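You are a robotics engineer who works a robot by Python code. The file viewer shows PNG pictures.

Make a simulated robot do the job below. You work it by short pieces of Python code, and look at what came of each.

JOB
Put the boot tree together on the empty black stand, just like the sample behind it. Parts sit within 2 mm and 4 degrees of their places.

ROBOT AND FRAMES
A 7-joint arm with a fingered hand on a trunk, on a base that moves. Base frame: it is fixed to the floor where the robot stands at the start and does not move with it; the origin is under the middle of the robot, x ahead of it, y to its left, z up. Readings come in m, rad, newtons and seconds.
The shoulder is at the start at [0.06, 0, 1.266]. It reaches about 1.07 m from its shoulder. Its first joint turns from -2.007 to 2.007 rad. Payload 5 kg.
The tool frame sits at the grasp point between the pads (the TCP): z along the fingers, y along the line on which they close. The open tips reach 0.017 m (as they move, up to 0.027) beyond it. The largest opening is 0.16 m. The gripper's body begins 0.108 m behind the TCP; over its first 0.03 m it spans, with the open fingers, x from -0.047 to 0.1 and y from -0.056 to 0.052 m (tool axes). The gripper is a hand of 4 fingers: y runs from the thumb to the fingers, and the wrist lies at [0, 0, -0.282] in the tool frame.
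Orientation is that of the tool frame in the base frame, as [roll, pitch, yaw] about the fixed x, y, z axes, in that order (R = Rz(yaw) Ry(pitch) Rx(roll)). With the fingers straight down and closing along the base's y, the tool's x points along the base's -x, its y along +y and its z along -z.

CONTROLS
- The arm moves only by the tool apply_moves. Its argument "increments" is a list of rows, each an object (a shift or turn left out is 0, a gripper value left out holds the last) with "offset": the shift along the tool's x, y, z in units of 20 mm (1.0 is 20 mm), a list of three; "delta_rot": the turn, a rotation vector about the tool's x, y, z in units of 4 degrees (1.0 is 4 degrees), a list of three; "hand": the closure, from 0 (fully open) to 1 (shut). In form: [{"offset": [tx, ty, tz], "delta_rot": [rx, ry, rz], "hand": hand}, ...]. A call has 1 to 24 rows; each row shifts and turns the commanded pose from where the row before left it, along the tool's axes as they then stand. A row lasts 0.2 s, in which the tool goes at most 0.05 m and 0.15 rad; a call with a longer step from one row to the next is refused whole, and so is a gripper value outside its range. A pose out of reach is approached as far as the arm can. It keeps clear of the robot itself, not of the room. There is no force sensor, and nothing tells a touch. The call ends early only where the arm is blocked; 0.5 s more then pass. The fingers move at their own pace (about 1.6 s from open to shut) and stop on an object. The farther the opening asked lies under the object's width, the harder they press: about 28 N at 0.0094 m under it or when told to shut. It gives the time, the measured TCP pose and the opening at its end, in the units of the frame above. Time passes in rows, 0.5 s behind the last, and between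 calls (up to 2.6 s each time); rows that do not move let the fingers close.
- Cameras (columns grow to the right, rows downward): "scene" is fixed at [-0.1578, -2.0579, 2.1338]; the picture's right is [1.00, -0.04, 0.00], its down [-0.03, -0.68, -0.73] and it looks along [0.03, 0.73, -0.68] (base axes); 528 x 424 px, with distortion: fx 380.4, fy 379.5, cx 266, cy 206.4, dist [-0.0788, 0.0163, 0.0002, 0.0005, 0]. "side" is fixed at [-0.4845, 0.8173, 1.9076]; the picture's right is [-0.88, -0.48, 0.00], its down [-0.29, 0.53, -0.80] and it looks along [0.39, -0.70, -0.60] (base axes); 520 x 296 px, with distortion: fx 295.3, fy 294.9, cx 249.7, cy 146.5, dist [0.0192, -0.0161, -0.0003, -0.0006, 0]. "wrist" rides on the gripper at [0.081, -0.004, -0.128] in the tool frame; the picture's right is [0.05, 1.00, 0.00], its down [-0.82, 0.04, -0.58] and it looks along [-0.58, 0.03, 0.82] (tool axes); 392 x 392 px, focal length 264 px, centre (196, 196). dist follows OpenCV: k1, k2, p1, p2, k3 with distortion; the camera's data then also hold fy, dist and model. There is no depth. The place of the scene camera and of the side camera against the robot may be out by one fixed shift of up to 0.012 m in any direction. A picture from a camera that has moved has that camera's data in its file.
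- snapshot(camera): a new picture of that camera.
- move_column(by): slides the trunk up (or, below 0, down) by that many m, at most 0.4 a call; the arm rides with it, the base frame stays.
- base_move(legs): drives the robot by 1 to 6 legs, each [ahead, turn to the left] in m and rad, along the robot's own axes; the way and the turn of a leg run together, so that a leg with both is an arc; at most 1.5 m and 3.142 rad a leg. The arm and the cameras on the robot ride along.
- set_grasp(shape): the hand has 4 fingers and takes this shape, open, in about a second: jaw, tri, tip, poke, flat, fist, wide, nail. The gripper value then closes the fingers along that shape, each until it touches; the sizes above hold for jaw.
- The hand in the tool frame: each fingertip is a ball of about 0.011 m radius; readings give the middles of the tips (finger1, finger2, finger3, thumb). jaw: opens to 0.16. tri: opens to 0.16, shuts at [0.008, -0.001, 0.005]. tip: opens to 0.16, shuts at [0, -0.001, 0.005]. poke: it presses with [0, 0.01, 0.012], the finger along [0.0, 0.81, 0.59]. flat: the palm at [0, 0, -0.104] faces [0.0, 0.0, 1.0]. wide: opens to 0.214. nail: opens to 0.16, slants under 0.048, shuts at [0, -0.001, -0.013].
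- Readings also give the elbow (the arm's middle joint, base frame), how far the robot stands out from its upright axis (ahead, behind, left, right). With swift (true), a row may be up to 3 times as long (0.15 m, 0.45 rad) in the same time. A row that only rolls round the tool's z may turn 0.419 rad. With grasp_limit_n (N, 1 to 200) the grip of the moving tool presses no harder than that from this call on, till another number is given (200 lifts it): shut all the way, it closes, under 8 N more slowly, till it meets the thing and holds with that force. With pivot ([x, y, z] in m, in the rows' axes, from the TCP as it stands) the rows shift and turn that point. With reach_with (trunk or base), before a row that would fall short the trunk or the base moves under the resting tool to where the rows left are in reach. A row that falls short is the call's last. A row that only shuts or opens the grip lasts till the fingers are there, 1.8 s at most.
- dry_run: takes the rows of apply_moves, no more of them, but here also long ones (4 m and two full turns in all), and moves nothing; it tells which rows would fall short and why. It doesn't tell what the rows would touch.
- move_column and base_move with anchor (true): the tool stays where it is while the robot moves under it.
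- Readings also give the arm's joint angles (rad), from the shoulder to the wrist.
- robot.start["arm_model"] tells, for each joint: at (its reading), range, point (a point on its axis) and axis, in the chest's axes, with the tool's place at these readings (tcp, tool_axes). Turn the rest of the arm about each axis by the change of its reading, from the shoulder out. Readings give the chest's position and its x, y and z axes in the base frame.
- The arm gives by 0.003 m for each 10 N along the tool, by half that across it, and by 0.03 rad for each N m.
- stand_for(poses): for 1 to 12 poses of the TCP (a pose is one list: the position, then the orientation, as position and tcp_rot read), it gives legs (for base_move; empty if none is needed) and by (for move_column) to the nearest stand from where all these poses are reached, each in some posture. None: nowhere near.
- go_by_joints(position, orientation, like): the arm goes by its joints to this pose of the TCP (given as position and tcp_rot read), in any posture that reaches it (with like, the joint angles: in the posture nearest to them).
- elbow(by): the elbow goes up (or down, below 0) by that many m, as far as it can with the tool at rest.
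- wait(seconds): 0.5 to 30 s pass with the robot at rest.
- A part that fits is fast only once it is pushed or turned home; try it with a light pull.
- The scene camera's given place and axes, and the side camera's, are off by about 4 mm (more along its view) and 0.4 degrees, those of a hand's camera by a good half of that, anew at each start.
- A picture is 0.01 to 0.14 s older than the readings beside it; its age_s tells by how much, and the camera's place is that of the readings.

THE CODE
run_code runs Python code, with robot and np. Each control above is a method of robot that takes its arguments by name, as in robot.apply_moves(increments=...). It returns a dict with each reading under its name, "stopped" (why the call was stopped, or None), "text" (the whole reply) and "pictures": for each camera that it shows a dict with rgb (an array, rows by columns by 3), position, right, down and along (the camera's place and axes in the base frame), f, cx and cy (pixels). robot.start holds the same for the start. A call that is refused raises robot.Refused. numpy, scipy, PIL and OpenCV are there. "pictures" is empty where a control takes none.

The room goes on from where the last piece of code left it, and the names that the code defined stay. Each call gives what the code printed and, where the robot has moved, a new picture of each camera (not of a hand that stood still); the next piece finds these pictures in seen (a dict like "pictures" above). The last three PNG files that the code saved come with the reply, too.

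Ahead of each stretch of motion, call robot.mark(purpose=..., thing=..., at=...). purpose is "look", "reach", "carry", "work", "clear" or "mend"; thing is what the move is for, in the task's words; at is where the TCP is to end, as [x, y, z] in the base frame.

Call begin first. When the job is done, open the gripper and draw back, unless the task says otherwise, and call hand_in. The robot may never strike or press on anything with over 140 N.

Request:
begin()

```text
The code runs in /workdir/runs/start0.
t: 0.0
position: [0.475, -0.2675, 1.1325]
tcp_rot: [3.141, 0.0, 3.141]
opening: 0.16
shape: jaw
fingertips: [[0.0309, 0.0892, 0.0074], [-0.0002, 0.0911, 0.0065], [-0.0295, 0.0902, 0.0068], [0.0006, -0.0919, 0.0041]]
joint angles: [0.48, 0.316, -0.106, 1.909, -0.248, 1.073, -2.466]
elbow: [0.1959, -0.0746, 1.623]
trunk travel left (down, up): [-0.875, 0.115]
robot x, y, heading: [0.0015, 0.0015, -0.006]
stands out: [0.542, 0.302, 0.345, 0.375]
chest position: [-0.0003, -0.0001, 1.2658]
chest axes: [[1.0, 0.0, 0.0], [0.0, 1.0, 0.0], [0.0, 0.0, 1.0]]
at 0 s; pictures: scene, wrist, side
```

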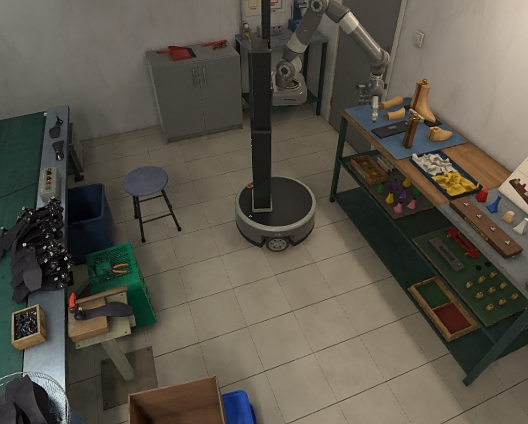

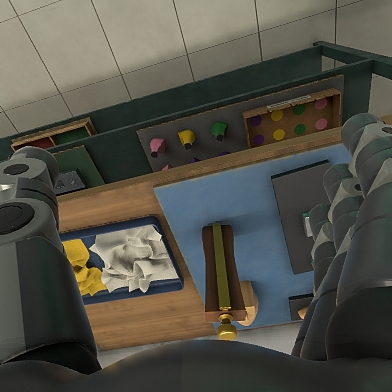

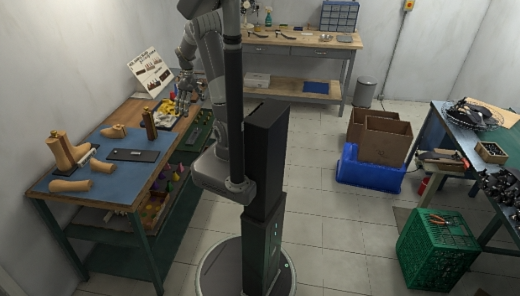

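```python
from PIL import Image
import cv2
print(robot.start.keys())
P=robot.start['pictures']
for k,v in P.items():
    print(k,{a:(b if a!='rgb' else b.shape) for a,b in v.items()})
def crop(img,box,s,name):
    x0,y0,x1,y1=box
    im=cv2.resize(np.ascontiguousarray(img[y0:y1,x0:x1]),None,fx=s,fy=s,interpolation=cv2.INTER_CUBIC)
    Image.fromarray(im).save(name)
crop(P['scene']['rgb'],(335,60,495,210),6,'a.png')
crop(P['side']['rgb'],(20,80,200,220),6,'b.png')
crop(P['wrist']['rgb'],(0,0,392,392),2.5,'c.png')
print(robot.start['arm_model'])
```

```text
dict_keys(['stopped', 'text', 't', 'position', 'tcp_rot', 'opening', 'shape', 'fingertips', 'joint angles', 'elbow', 'trunk travel left (down, up)', 'robot x, y, heading', 'stands out', 'chest position', 'chest axes', 'pictures', 'arm_model'])
scene {'position': array([-0.1578, -2.0579,  2.1338]), 'right': array([ 0.9991, -0.0427,  0.    ]), 'down': array([-0.0292, -0.6842, -0.7287]), 'along': array([ 0.0311,  0.728 , -0.6848]), 'f': 380.4, 'cx': 266.0, 'cy': 206.4, 'fy': 379.5, 'dist': array([-0.0788,  0.0163,  0.0002,  0.0005,  0.    ]), 'model': 'radial', 'age_s': 0.048, 'rgb': (424, 528, 3)}
wrist {'position': array([ 0.3942, -0.2703,  1.2601]), 'right': array([-5.330e-02,  9.986e-01, -1.000e-04]), 'down': array([0.8153, 0.0436, 0.5773]), 'along': array([ 0.5766,  0.0306, -0.8165]), 'f': 264.5, 'cx': 196.0, 'cy': 196.0, 'age_s': 0.046, 'rgb': (392, 392, 3)}
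side {'position': array([-0.4845,  0.8173,  1.9076]), 'right': array([-0.8762, -0.4819,  0.    ]), 'down': array([-0.2891,  0.5256, -0.8001]), 'along': array([ 0.3856, -0.7011, -0.5999]), 'f': 295.3, 'cx': 249.7, 'cy': 146.5, 'fy': 294.9, 'dist': array([ 0.0192, -0.0161, -0.0003, -0.0006,  0.    ]), 'model': 'radial', 'age_s': 0.036, 'rgb': (296, 520, 3)}
{'at': [0.48031, 0.31608, -0.10629, 1.90991, -0.24801, 1.07373, -2.4665], 'range': [[-1.95477, 1.95477], [-0.31416, 2.70526], [-2.56563, 2.56563], [0.03491, 2.56563], [-2.86234, 2.86234], [-2.86234, 2.86234], [-3.00197, 3.00197]], 'point': [[0.06, 0.0, -0.0999], [0.0599, 0.0, 0.0001], [0.0919, -0.0167, 0.1104], [0.1978, -0.0765, 0.3556], [0.3005, -0.1459, 0.3105], [0.4749, -0.2669, 0.148], [0.4749, -0.2669, 0.078]], 'axis': [[0.0, 0.0, -1.0], [0.4621, 0.8868, 0.0], [0.2757, -0.1437, 0.9505], [0.5489, 0.8352, -0.033], [0.6524, -0.4528, -0.6077], [0.676, 0.541, -0.5003], [-0.0001, -0.0002, -1.0]], 'slides': [False, False, False, False, False, False, False], 'tcp': [0.4749, -0.2669, -0.1337], 'tool_axes': [[-1.0, 0.0001, 0.0001], [0.0001, 1.0, -0.0002], [-0.0001, -0.0002, -1.0]]}
at 0 s; pictures: a.png, b.png, c.png
```

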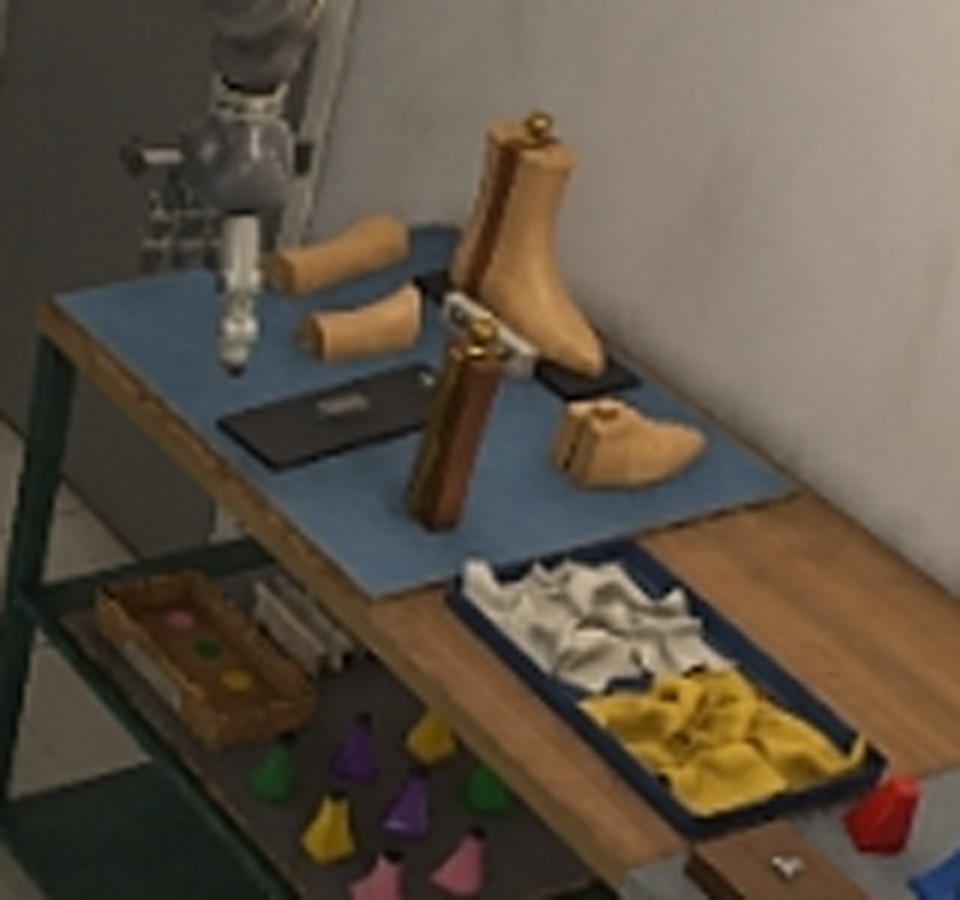

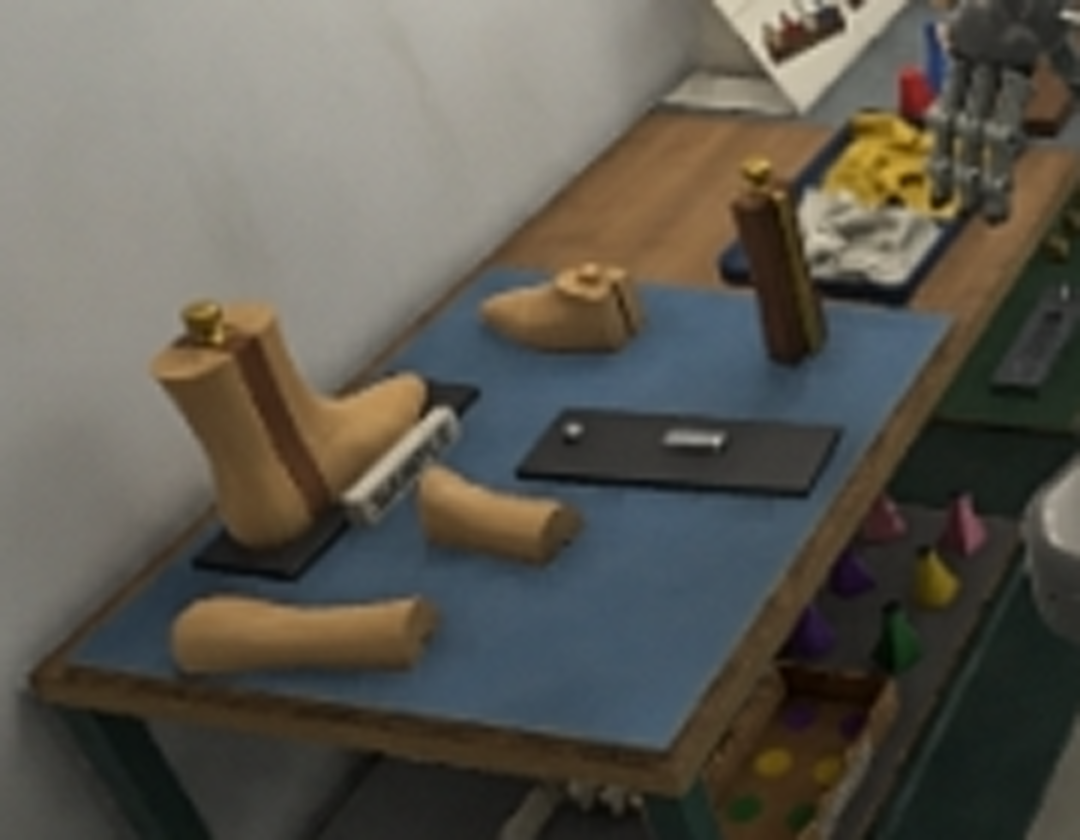

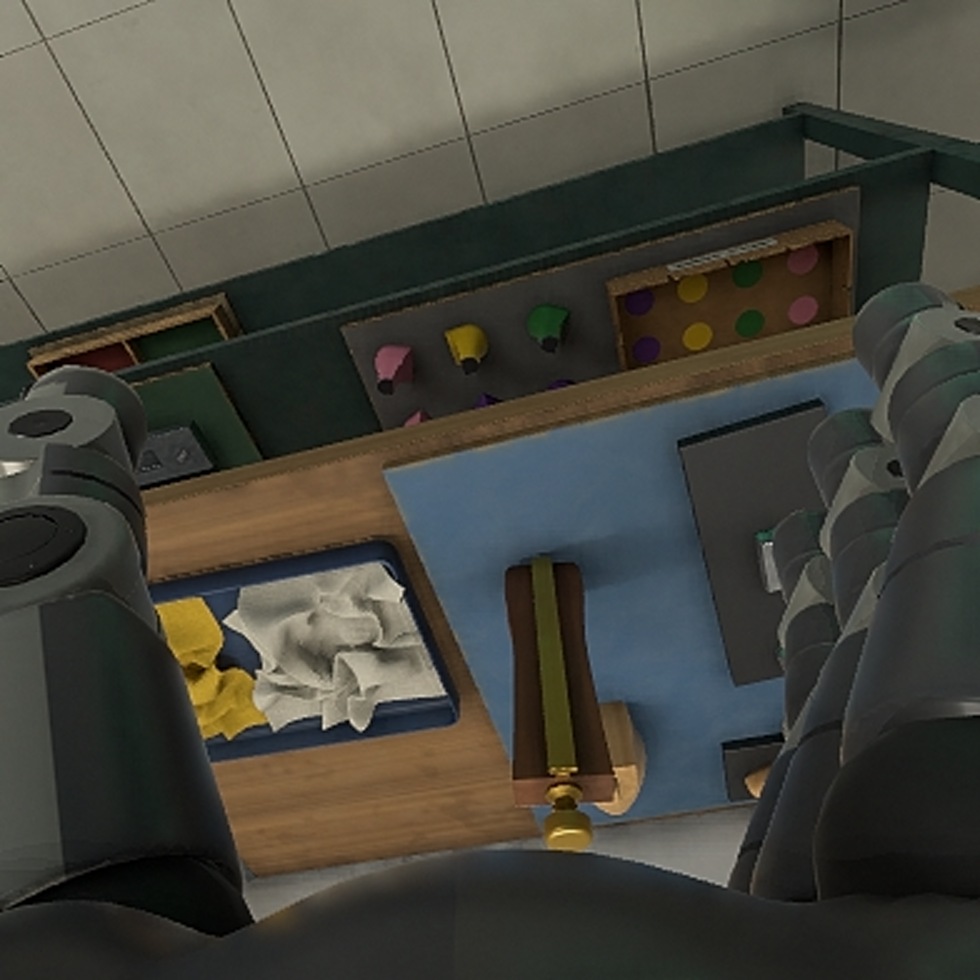

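```python
from scipy.spatial.transform import Rotation as Rot
from scipy.optimize import least_squares
np.set_printoptions(precision=4,suppress=True,linewidth=150)
def camR(c):
    R=np.array([c['right'],c['down'],c['along']],float)
    U,S,V=np.linalg.svd(R); return U@V
def camK(c):
    return np.array([[c['f'],0,c['cx']],[0,c.get('fy',c['f']),c['cy']],[0,0,1.]])
def proj(c,X):
    X=np.atleast_2d(np.array(X,float))
    Y=(X-c['position'])@camR(c).T
    d=np.array(c.get('dist',np.zeros(5)),float)
    x=Y[:,0]/Y[:,2];y=Y[:,1]/Y[:,2];r2=x*x+y*y
    k=1+d[0]*r2+d[1]*r2*r2+d[4]*r2**3
    xd=x*k+2*d[2]*x*y+d[3]*(r2+2*x*x); yd=y*k+d[2]*(r2+2*y*y)+2*d[3]*x*y
    return np.stack([c['f']*xd+c['cx'],c.get('fy',c['f'])*yd+c['cy']],1)
def ray(c,uv):
    d=np.array(c.get('dist',np.zeros(5)),float)
    p=cv2.undistortPoints(np.array([[uv]],float),camK(c),d)[0,0]
    v=camR(c).T@np.array([p[0],p[1],1]); return v/np.linalg.norm(v)
def onz(c,uv,z):
    v=ray(c,uv); p=np.array(c['position']); return p+v*(z-p[2])/v[2]
def tri(obs):
    A=np.zeros((3,3));b=np.zeros(3)
    for c,uv in obs:
        v=ray(c,uv);M=np.eye(3)-np.outer(v,v);A+=M;b+=M@c['position']
    X=np.linalg.solve(A,b)
    return X,[np.round(proj(c,X)[0]-uv,1) for c,uv in obs]
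S0,D0,W0=P['scene'],P['side'],P['wrist']
sa=lambda u,v:(335+u/6,60+v/6)
sb=lambda u,v:(20+u/6,80+v/6)
sc=lambda u,v:(u/2.5,v/2.5)
pts={'mat near right':[(S0,sa(373,597)),(D0,sb(953,316)),(W0,sc(384,467))],
'mat near left':[(S0,sa(53,298)),(D0,sb(665,750))],
'mat far right':[(S0,sa(803,490)),(D0,sb(490,268))],
'stand near right':[(S0,sa(275,465)),(D0,sb(842,427)),(W0,sc(679,443))],
'stand near left':[(S0,sa(218,422)),(D0,sb(808,490)),(W0,sc(821,402))],
'stand far left':[(S0,sa(425,364)),(D0,sb(517,472))],
'stand far right':[(D0,sb(565,408)),(W0,sc(736,685))],
'wedge knob':[(S0,sa(482,332)),(D0,sb(757,170)),(W0,sc(568,828))],
'sample knob':[(S0,sa(539,125)),(D0,sb(203,317))],
'pin':[(S0,sa(427,379)),(D0,sb(573,430))],
'block':[(S0,sa(343,403)),(D0,sb(695,438))],
'foot tip':[(S0,sa(706,440)),(D0,sb(482,312))],
'foot peg':[(S0,sa(603,408)),(D0,sb(590,270))],
'shin top':[(S0,sa(310,337)),(D0,sb(568,530))],
'back top':[(S0,sa(275,272)),(D0,sb(425,630))],
'back heel':[(S0,sa(405,235)),(D0,sb(175,635))],
'sample toe':[(S0,sa(598,368)),(D0,sb(420,385))],
}
for k,o in pts.items(): print(k,*tri(o))
```

```text
mat near right [ 0.6669 -0.3339  0.8492] [array([-0.4,  0.4]), array([-0.4, -0.4]), array([ 0.4, -0.3])]
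mat near left [0.4709 0.2518 0.8475] [array([-0.4,  0.3]), array([-0.6, -0.5])]
mat far right [ 1.1768 -0.1633  0.8484] [array([-0.6,  0.6]), array([-0.5, -0.5])]
stand near right [ 0.6268 -0.1224  0.8599] [array([-0.2,  0.6]), array([-0.5, -0.7]), array([ 1.4, -1.1])]
stand near left [ 0.5897 -0.0347  0.8585] [array([-0.2,  0.4]), array([-0.7, -0.6]), array([ 0.4, -1.5])]
stand far left [0.8463 0.0754 0.8584] [array([-0.6,  0.6]), array([-0.7, -0.6])]
stand far right [ 0.8832 -0.0147  0.8591] [array([-0.4, -0.5]), array([-0.1, -1.6])]
wedge knob [ 0.7618 -0.2068  1.0635] [array([-0.3,  0.2]), array([-0.5, -0.6]), array([-0.2, -1.7])]
sample knob [0.9675 0.2122 1.0738] [array([-0.3,  0.4]), array([-0.5, -0.5])]
pin [0.8277 0.0191 0.8751] [array([-0.4,  0.4]), array([-0.4, -0.4])]
block [ 0.7201 -0.0282  0.8748] [array([-0.6,  0.5]), array([-0.6, -0.6])]
foot tip [ 1.0962 -0.0898  0.8613] [array([-0.8,  0.8]), array([-0.8, -0.8])]
foot peg [ 0.9502 -0.1308  0.9314] [array([-0.2,  0.2]), array([-0.2, -0.2])]
shin top [0.7268 0.1174 0.8689] [array([-0.6,  0.6]), array([-0.8, -0.7])]
back top [0.7276 0.2634 0.8698] [array([-0.6,  0.5]), array([-0.8, -0.7])]
back heel [0.914  0.3628 0.8625] [array([-0.6,  0.6]), array([-1. , -0.8])]
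sample toe [1.0236 0.0374 0.8731] [array([-0.7,  0.7]), array([-0.8, -0.8])]
at 0 s; pictures: none, as the robot has not moved
```

```python
def crop(img,box,s,name=None,gamma=1.0):
    x0,y0,x1,y1=[int(v) for v in box]
    im=cv2.resize(np.ascontiguousarray(img[y0:y1,x0:x1]),None,fx=s,fy=s,interpolation=cv2.INTER_LANCZOS4)
    if gamma!=1: im=(255*(im/255.)**gamma).astype(np.uint8)
    if name: Image.fromarray(im).save(name)
    return im
crop(S0['rgb'],(375,72,460,155),12,'a.png',0.8)
crop(D0['rgb'],(40,115,135,198),12,'b.png',0.8)
crop(D0['rgb'],(110,35,200,125),10,'c.png',0.8)
```

```text
at 0 s; pictures: a.png, b.png, c.png
```

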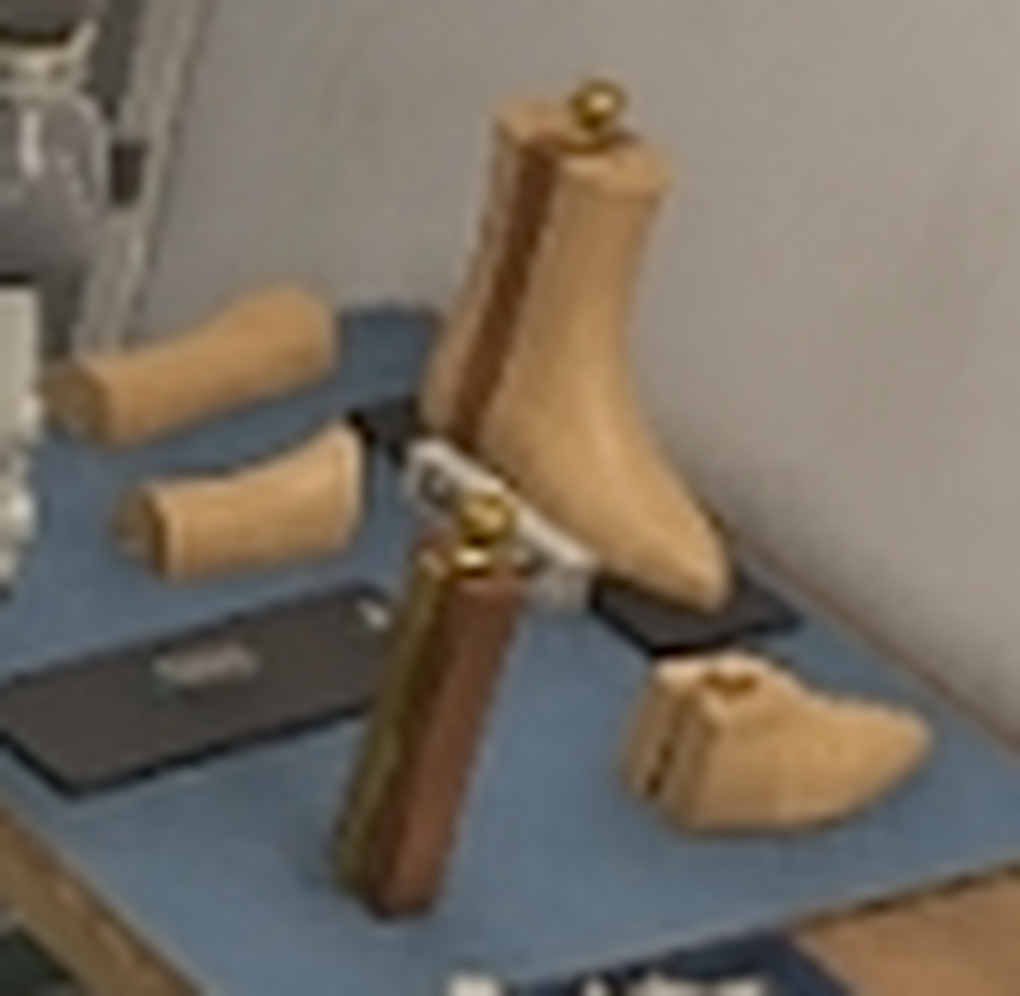

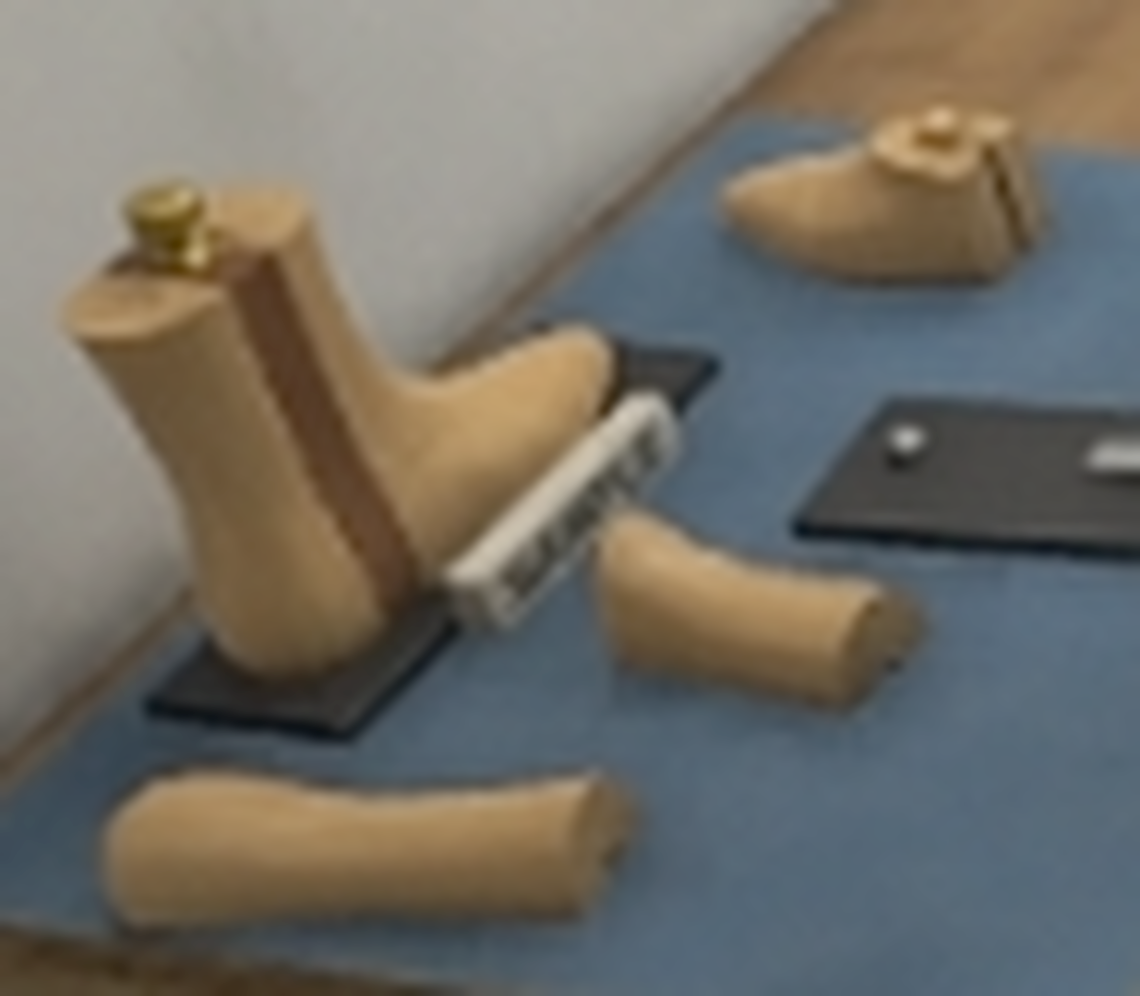

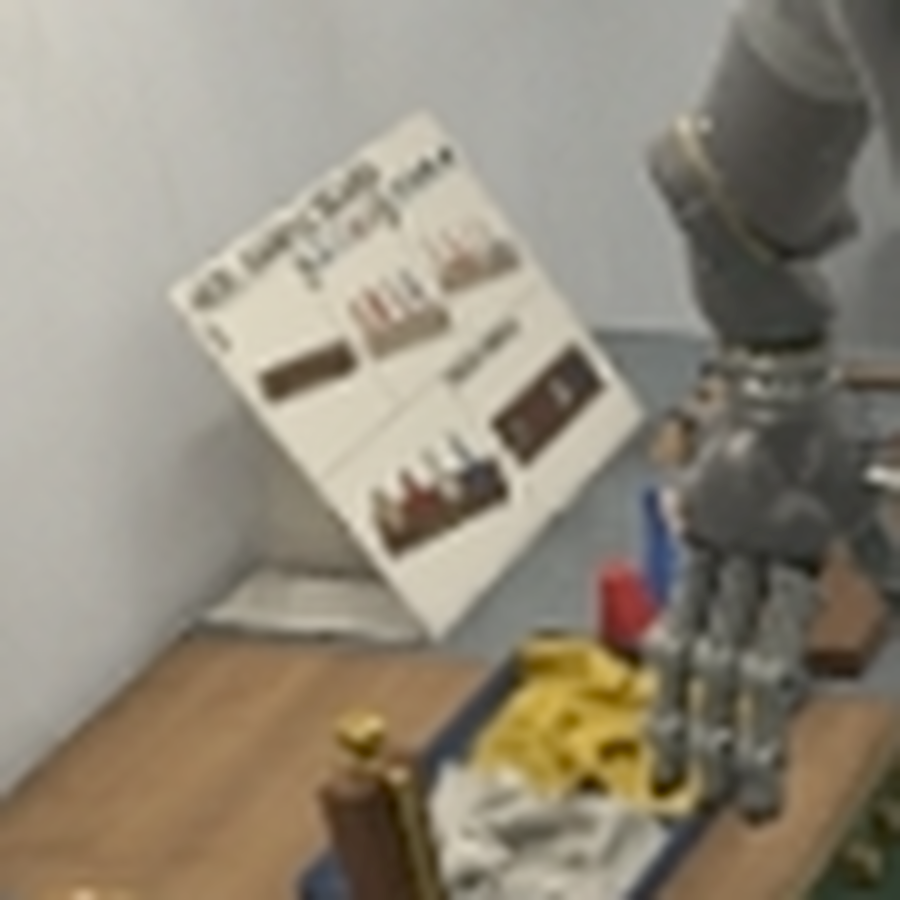

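```python
crop(S0['rgb'],(215,0,455,280),4,'a.png',0.7)
crop(D0['rgb'],(0,0,330,296),3.3,'b.png',0.7)
n=np.array([0.948,0.317,0]);t_=np.array([-0.317,0.948,0])
for uv in [(150,492),(384,435),(850,322)]:
    X=onz(W0,sc(*uv),0.825);print('edge',X,X@n)
for uv in [(0,345),(400,230),(790,115)]:
    for z in (0.0,0.15,0.2):
        X=onz(W0,sc(*uv),z);print('low shelf',z,X,X@n)
for uv in [(130,372),(500,262),(920,150)]:
    for z in (0.45,0.5,0.55):
        X=onz(W0,sc(*uv),z);print('mid shelf',z,X,X@n)
AM=robot.start['arm_model']
q0=np.array(AM['at']);QR=np.array(AM['range']);JP=np.array(AM['point']);JA=np.array(AM['axis']);JA/=np.linalg.norm(JA,axis=1)[:,None]
def fk(q):
    R=np.eye(3);p=np.zeros(3);pts=[]
    for i in range(7):
        pts.append(R@JP[i]+p)
        Ri=Rot.from_rotvec(JA[i]*(q[i]-q0[i])).as_matrix()
        p=p+R@(JP[i]-Ri@JP[i]);R=R@Ri
    return R@np.array(AM['tcp'])+p,R@np.array(AM['tool_axes']).T,np.array(pts)
print(fk(q0))
print(fk(np.zeros(7)))
```

```text
edge [ 0.7181 -0.5281  0.825 ] 0.5133294817829246
edge [ 0.6545 -0.3373  0.825 ] 0.5135949731181213
edge [ 0.548  -0.0159  0.825 ] 0.5144225896725093
low shelf 0.0 [ 0.9785 -1.2309  0.    ] 0.5373968892934351
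low shelf 0.15 [ 0.9089 -1.1166  0.15  ] 0.5077111037256108
low shelf 0.2 [ 0.8857 -1.0785  0.2   ] 0.49781584186966943
low shelf 0.0 [ 0.7121 -0.4181  0.    ] 0.5424879281029864
low shelf 0.15 [ 0.6742 -0.4005  0.15  ] 0.5121961145838626
low shelf 0.2 [ 0.6616 -0.3947  0.2   ] 0.5020988434108213
low shelf 0.0 [0.4933 0.2353 0.    ] 0.5422533332708661
low shelf 0.15 [0.4815 0.1751 0.15  ] 0.5119894454916185
low shelf 0.2 [0.4776 0.155  0.2   ] 0.501901482898536
mid shelf 0.45 [ 0.7995 -0.7292  0.45  ] 0.5268318307442128
mid shelf 0.5 [ 0.7745 -0.7008  0.5   ] 0.5120919633979462
mid shelf 0.55 [ 0.7495 -0.6725  0.55  ] 0.49735209605167935
mid shelf 0.45 [ 0.6292 -0.2458  0.45  ] 0.5185729592455777
mid shelf 0.5 [ 0.6147 -0.2473  0.5   ] 0.5043428358505907
mid shelf 0.55 [ 0.6002 -0.2488  0.55  ] 0.4901127124556039
mid shelf 0.45 [0.4835 0.2081 0.45  ] 0.5242937687518152
mid shelf 0.5 [0.4779 0.1786 0.5   ] 0.5097105525592578
mid shelf 0.55 [0.4724 0.1491 0.55  ] 0.4951273363667004
(array([ 0.4749, -0.2669, -0.1337]), array([[-1.    ,  0.0001, -0.0001],
       [ 0.0001,  1.    , -0.0002],
       [ 0.0001, -0.0002, -1.    ]]), array([[ 0.06  ,  0.    , -0.0999],
       [ 0.0599,  0.    ,  0.0001],
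       [ 0.0919, -0.0167,  0.1104],
       [ 0.1978, -0.0765,  0.3556],
       [ 0.3005, -0.1459,  0.3105],
       [ 0.4749, -0.2669,  0.148 ],
       [ 0.4749, -0.2669,  0.078 ]]))
(array([ 0.06  , -0.    ,  1.0619]), array([[ 0.0001, -1.    ,  0.    ],
       [ 1.    ,  0.0001,  0.    ],
       [-0.    ,  0.    ,  1.    ]]), array([[ 0.06  ,  0.    , -0.0999],
       [ 0.0599, -0.    ,  0.0001],
       [ 0.0599, -0.0001,  0.1162],
       [ 0.0995,  0.    ,  0.387 ],
       [ 0.0599, -0.0001,  0.5128],
       [ 0.06  , -0.    ,  0.7802],
       [ 0.06  , -0.    ,  0.8502]]))
at 0 s; pictures: a.png, b.png
```

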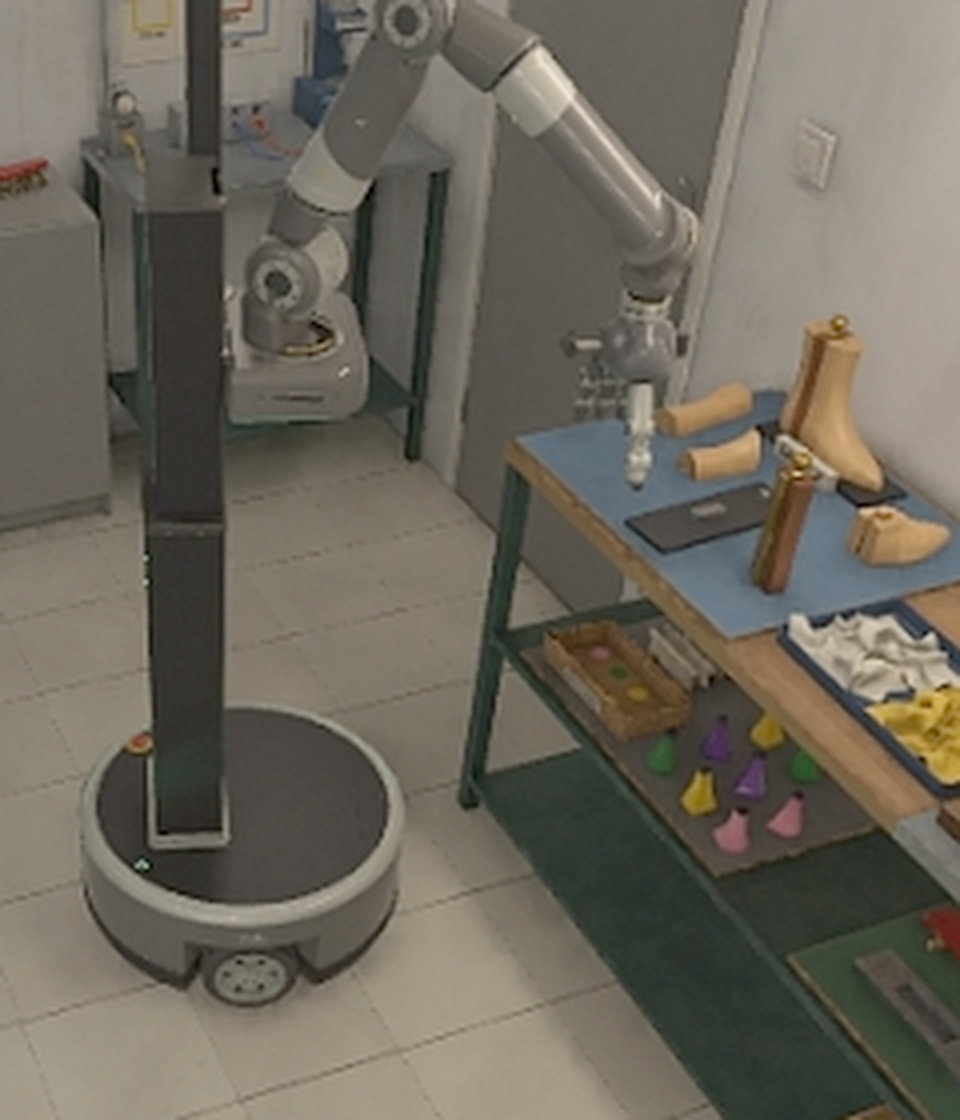

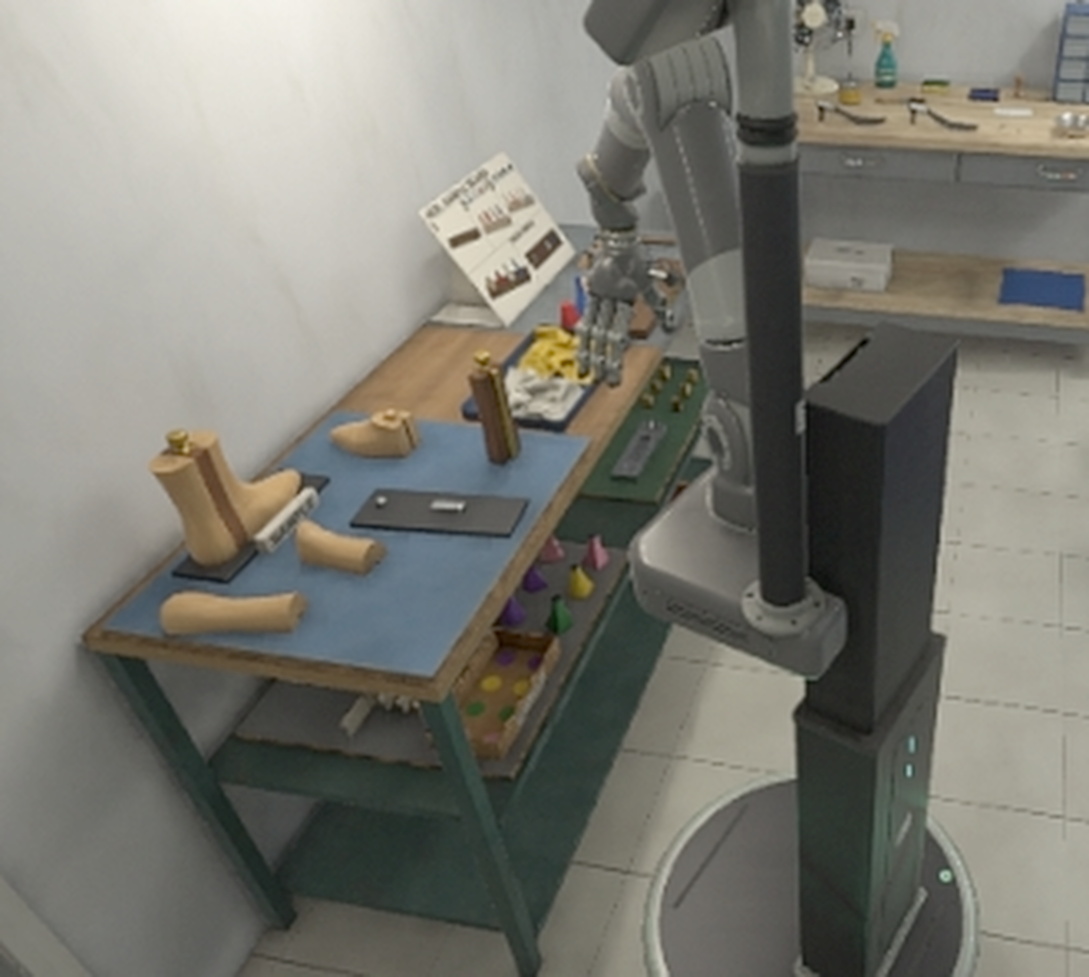

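```python
def RfromRPY(r): return Rot.from_euler('xyz',r).as_matrix()
def rpy(R): return Rot.from_matrix(R).as_euler('xyz')
def show(r):
    print({k:r[k] for k in ['t','position','tcp_rot','opening','stopped','joint angles','robot x, y, heading','chest position'] if k in r})
a,th=0.19,-0.30
bx,by=a/th*np.sin(th),a/th*(1-np.cos(th))
e=Rot.from_euler('z',th).apply([0.475,-0.2675,1.1325])+[bx,by,0]
robot.mark(purpose='reach',thing='foot of the boot tree',at=[float(x) for x in e])
r=robot.base_move(legs=[[a,th]])
print(r['text'],e)
```

```text
t: 1.8
position: [0.5618, -0.4234, 1.1315]
tcp_rot: [3.141, -0.001, 2.839]
opening: 0.16
shape: jaw
fingertips: [[0.0299, 0.0898, 0.0055], [-0.0002, 0.0894, 0.0061], [-0.0304, 0.0895, 0.0063], [0.0006, -0.0919, 0.0041]]
joint angles: [0.482, 0.316, -0.106, 1.911, -0.248, 1.072, -2.466]
elbow: [0.3507, -0.1577, 1.6233]
trunk travel left (down, up): [-0.875, 0.115]
robot x, y, heading: [0.187, -0.027, -0.301]
stands out: [0.543, 0.302, 0.345, 0.375]
chest position: [0.1875, -0.0277, 1.2663]
chest axes: [[0.9552, -0.2961, -0.0008], [0.2961, 0.9552, 0.0002], [0.0007, -0.0005, 1.0]] [ 0.5619 -0.4242  1.1325]
at 2 s; pictures: scene, wrist, side
```

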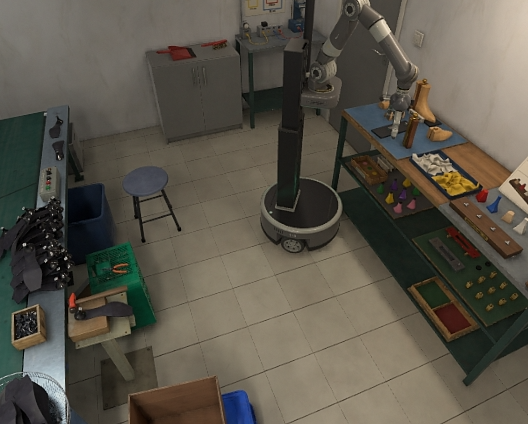

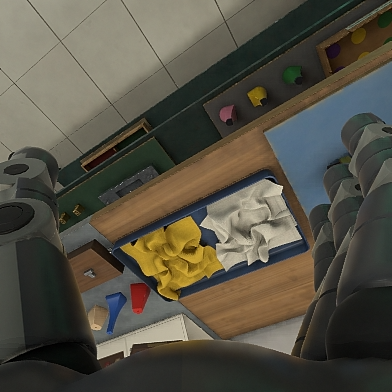

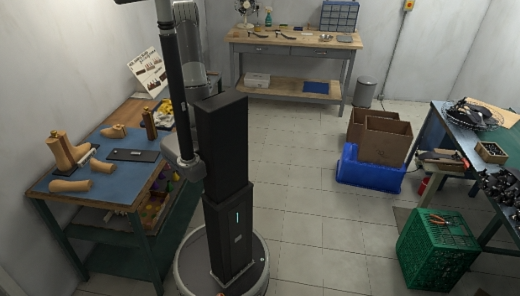

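```python
from scipy.interpolate import CubicSpline, PchipInterpolator
from scipy.spatial.transform import RotationSpline
import pickle
VIEWS=[]
def keep(r,name):
    c=dict(r['pictures']['wrist']) if 'wrist' in r.get('pictures',{}) else dict(robot.snapshot(camera='wrist')['pictures']['wrist'])
    c['tcp']=np.array(r['position']);c['R']=RfromRPY(r['tcp_rot']);c['name']=name
    VIEWS.append(c);return c
def Rz(d): return Rot.from_euler('z',d,degrees=True).as_matrix()
def Ry(d): return Rot.from_euler('y',d,degrees=True).as_matrix()
def Rx(d): return Rot.from_euler('x',d,degrees=True).as_matrix()
RD=np.diag([-1.,1,-1])
def down(yaw,tilt=0):
    # camera side toward -dir(yaw); tilt>0: fingers lean toward dir(yaw)
    return Rz(yaw)@Ry(-tilt)@RD
CMD={'p':np.array(r['position']),'R':RfromRPY(r['tcp_rot']),'h':0.0}
LAST=r
def plan(wps,v=0.035,w=0.11,nmin=2,start=None):
    p0,R0=(CMD['p'],CMD['R']) if start is None else start
    ps=[p0]+[np.array(x[0],float) for x in wps];Rs=[R0]+[x[1] for x in wps]
    d=[max(np.linalg.norm(ps[i+1]-ps[i])/v,Rot.from_matrix(Rs[i].T@Rs[i+1]).magnitude()/w,1e-3) for i in range(len(wps))]
    s=np.r_[0,np.cumsum(d)]
    if len(wps)>1:
        fp=PchipInterpolator(s,np.array(ps));fr=RotationSpline(s,Rot.from_matrix(Rs))
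    else:
        fp=lambda x:ps[0]+np.outer(np.asarray(x)/s[-1],ps[1]-ps[0])
        from scipy.spatial.transform import Slerp
        fr=Slerp(s,Rot.from_matrix(Rs))
    N=max(nmin,int(np.ceil(s[-1]))+(2 if s[-1]>2 else 0))
    while True:
        wt=np.ones(N)
        if N>=5: wt[0]=wt[-1]=0.35;wt[1]=wt[-2]=0.75
        x=np.minimum(np.cumsum(wt)/wt.sum()*s[-1],s[-1])
        PP=np.vstack([p0,fp(x)]);RR=np.concatenate([[R0],fr(x).as_matrix()])
        if np.linalg.norm(np.diff(PP,axis=0),axis=1).max()<0.049 and max(Rot.from_matrix(RR[i].T@RR[i+1]).magnitude() for i in range(N))<0.148: break
        N+=1
    return list(zip(PP[1:],RR[1:]))
def torows(poses,hand=None,start=None):
    p,R=(CMD['p'],CMD['R']) if start is None else start
    rows=[]
    for i,(p1,R1) in enumerate(poses):
        row={'offset':[float(x) for x in R.T@(p1-p)/0.02],'delta_rot':[float(x) for x in Rot.from_matrix(R.T@R1).as_rotvec()/np.radians(4)]}
        if hand is not None:
            h=hand[i] if hasattr(hand,'__len__') else hand
            if h is not None: row['hand']=float(h)
        rows.append(row);p,R=p1,R1
    return rows
def run(poses,hand=None,**kw):
    global LAST
    for i in range(0,len(poses),24):
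        ch=poses[i:i+24]
        hh=hand[i:i+24] if hasattr(hand,'__len__') else hand
        r=robot.apply_moves(increments=torows(ch,hh),**kw);LAST=r
        CMD['p'],CMD['R']=ch[-1]
        if r['stopped']:
            print('STOPPED',r['stopped']);CMD['p']=np.array(r['position']);CMD['R']=RfromRPY(r['tcp_rot']);break
    ep=np.array(r['position'])-CMD['p'];er=np.degrees(Rot.from_matrix(RfromRPY(r['tcp_rot'])@CMD['R'].T).as_rotvec())
    print('t',r['t'],'pos',r['position'],'err mm',np.round(ep*1000,1),'deg',np.round(er,2),'open',r['opening'],'q',r['joint angles'],'chest z',r['chest position'][2])
    return r
def dry(poses,step=None):
    step=step or int(np.ceil(len(poses)/24))
    ps=poses[::-1][::step][::-1]
    d=robot.dry_run(increments=torows(ps));print(d['text'] if isinstance(d,dict) else d)
def mark(purpose,thing,at): robot.mark(purpose=purpose,thing=thing,at=[float(x) for x in at])
L1=(np.array([0.615,-0.055,1.07]),down(25,10))
L2=(np.array([0.77,-0.015,1.0]),down(25,0))
L3=(np.array([0.96,-0.125,1.01]),down(15,3))
G=(np.array([0.99,-0.12,0.885]),down(15,3))
dry(plan([L1,L2,L3,G]))
mark('look','empty black stand and sample',L1[0])
r=run(plan([L1]))
V1=keep(r,'L1')
crop(V1['rgb'],(0,0,392,392),3,'a.png',0.8)
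print({k:v for k,v in V1.items() if k!='rgb'})
```

```text
every row is in reach
fingertips at the last pose, as now bent (base frame): [[0.937, -0.04, 0.878], [0.966, -0.033, 0.879], [0.995, -0.025, 0.881], [1.013, -0.208, 0.881]]
t 4.8 pos [0.612, -0.0541, 1.071] err mm [-3.   0.9  1. ] deg [-0.12 -0.09 -0.07] open 0.16 q [0.086, 0.077, 0.307, 2.459, 0.002, 0.531, -2.34] chest z 1.2663
{'position': array([ 0.5222, -0.1   ,  1.1822]), 'right': array([-0.4662,  0.8845, -0.0124]), 'down': array([0.6187, 0.3361, 0.7102]), 'along': array([ 0.6324,  0.3234, -0.704 ]), 'f': 264.5, 'cx': 196.0, 'cy': 196.0, 'age_s': 0.041, 'tcp': array([ 0.612 , -0.0541,  1.071 ]), 'R': array([[-0.8928, -0.4215,  0.1589],
       [-0.4155,  0.9068,  0.0711],
       [-0.1741, -0.0026, -0.9847]]), 'name': 'L1'}
at 5 s; pictures: scene, wrist, side, a.png
```

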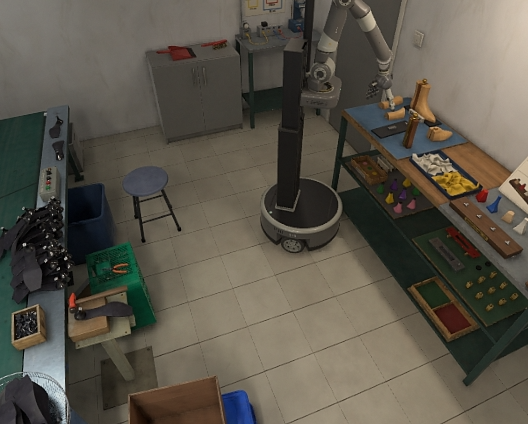

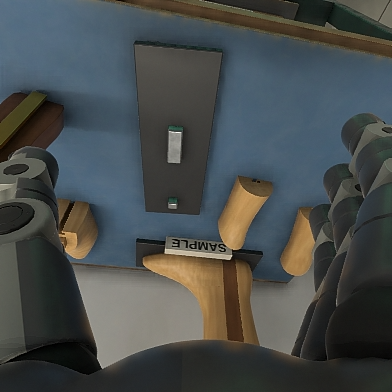

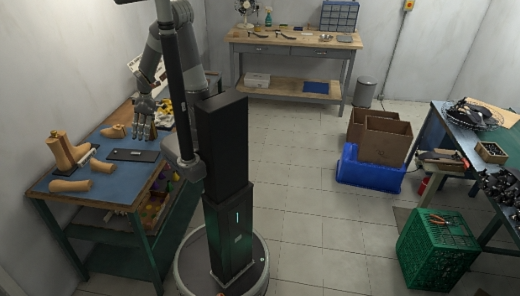

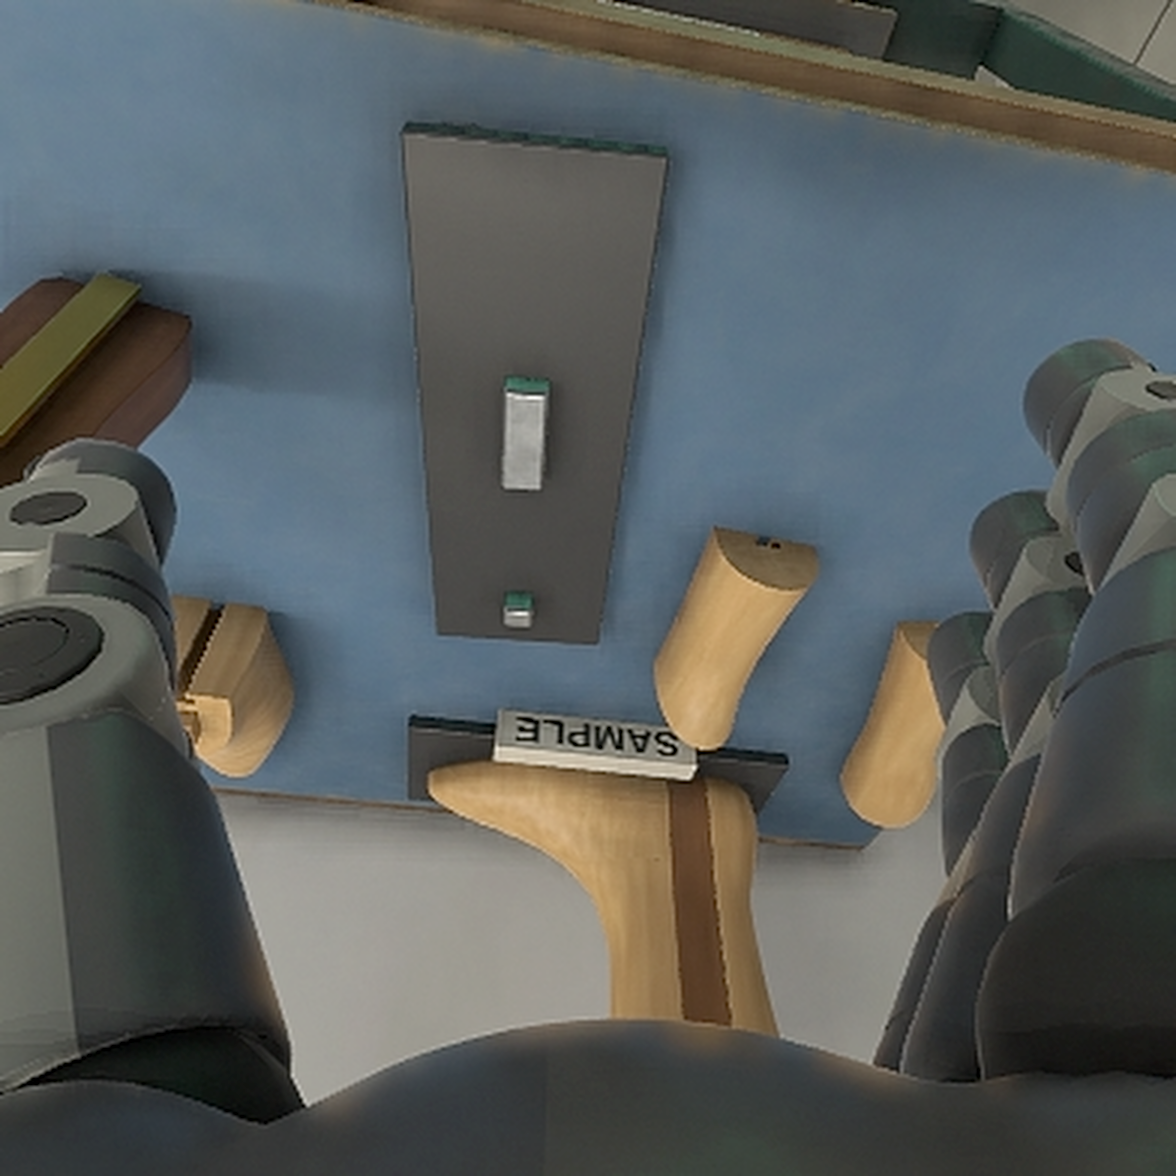

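```python
L2=(np.array([0.775,0.0,0.995]),down(25,3))
mark('look','tenons of the black stand',L2[0])
r=run(plan([L2]))
V2=keep(r,'L2')
crop(V2['rgb'],(0,0,392,392),3,'a.png',0.8)
```

```text
t 6.8 pos [0.772, 0.0001, 0.9935] err mm [-3.   0.1 -1.5] deg [0.05 0.11 0.19] open 0.16 q [-0.215, 0.6, 0.197, 1.906, -0.342, 0.698, -1.983] chest z 1.2663
at 7 s; pictures: scene, wrist, side, a.png
```

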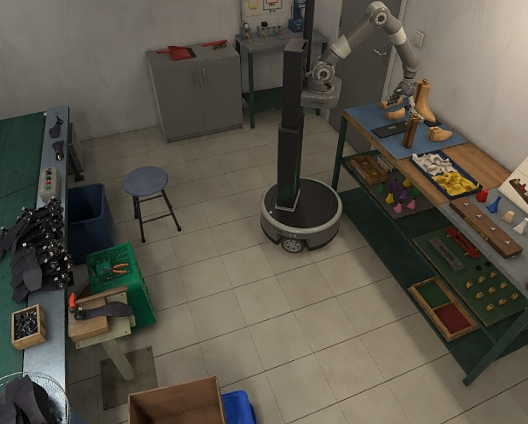

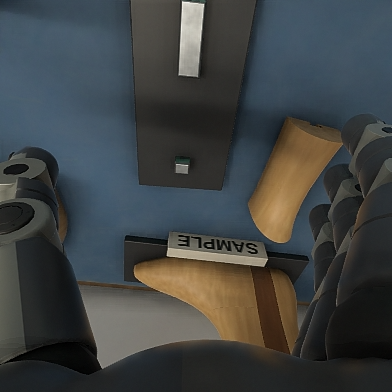

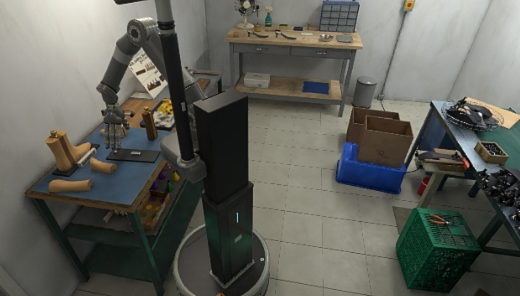

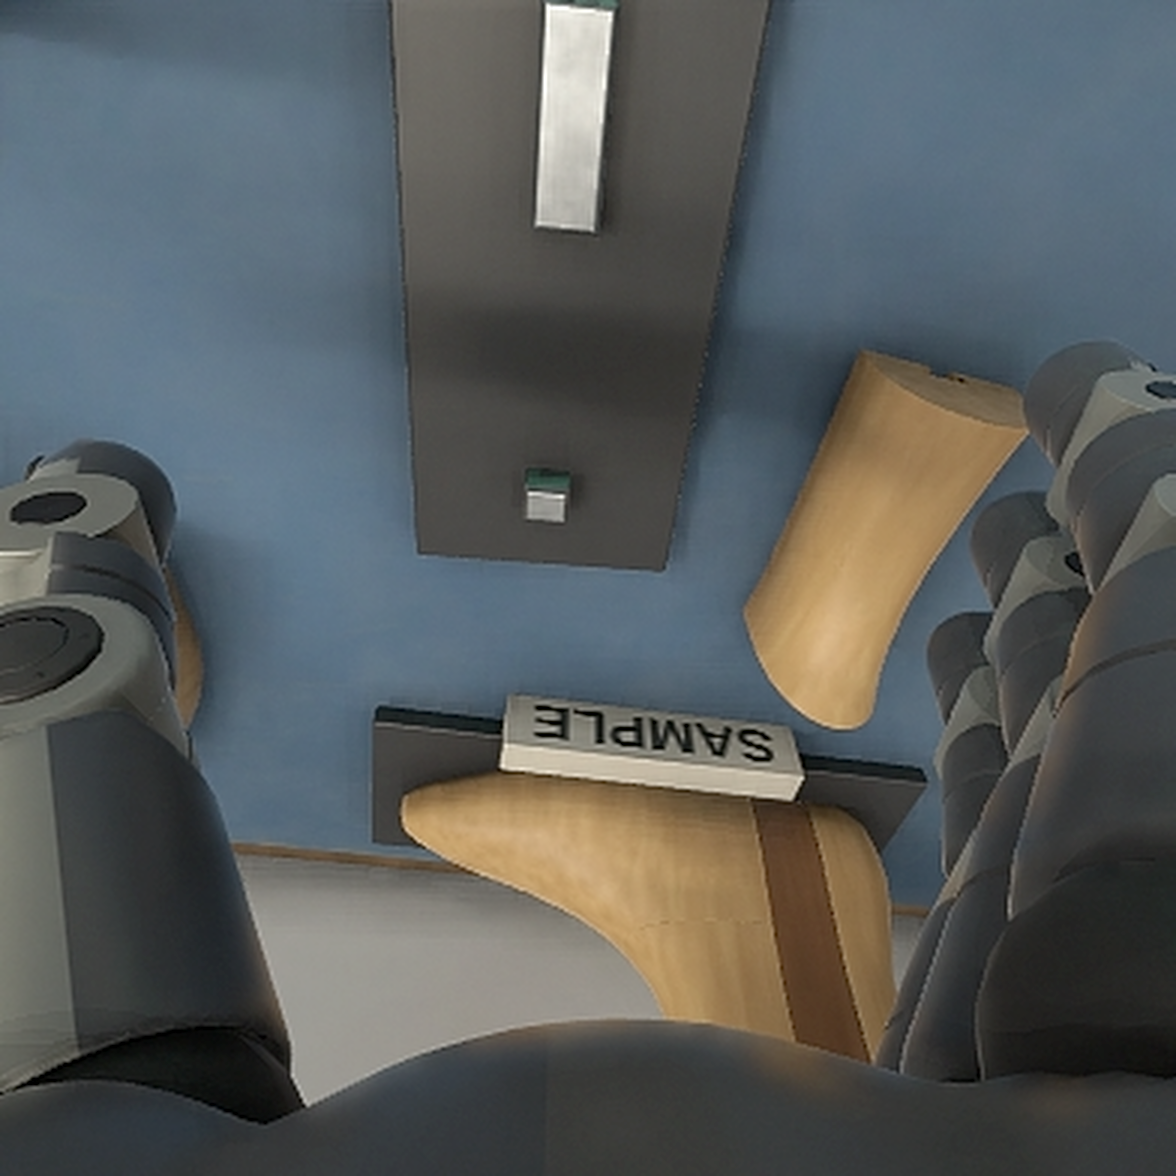

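```python
L3=(np.array([0.935,-0.125,1.0]),down(15,3))
mark('reach','foot of the boot tree',L3[0])
r=run(plan([L3]))
V3=keep(r,'L3')
crop(V3['rgb'],(0,0,392,392),3,'a.png',0.8)
for c in VIEWS:
    print(c['R'].T@(c['position']-c['tcp']),(camR(c)@c['R']).ravel())
```

```text
t 8.8 pos [0.9331, -0.1254, 1.0011] err mm [-1.9 -0.4  1.1] deg [ 0.1  -0.01  0.11] open 0.16 q [-0.101, 0.925, 0.131, 1.244, -0.396, 1.089, -2.192] chest z 1.2668
[ 0.0799 -0.0041 -0.127 ] [ 0.0509  0.9987  0.001  -0.8156  0.0421 -0.5771 -0.5764  0.0285  0.8167]
[ 0.0812 -0.0038 -0.1275] [ 0.0498  0.9988  0.001  -0.815   0.0412 -0.578  -0.5773  0.028   0.816 ]
[ 0.0794 -0.0036 -0.1264] [ 0.053   0.9986  0.0021 -0.8155  0.0445 -0.577  -0.5763  0.0289  0.8168]
at 9 s; pictures: scene, wrist, side, a.png
```

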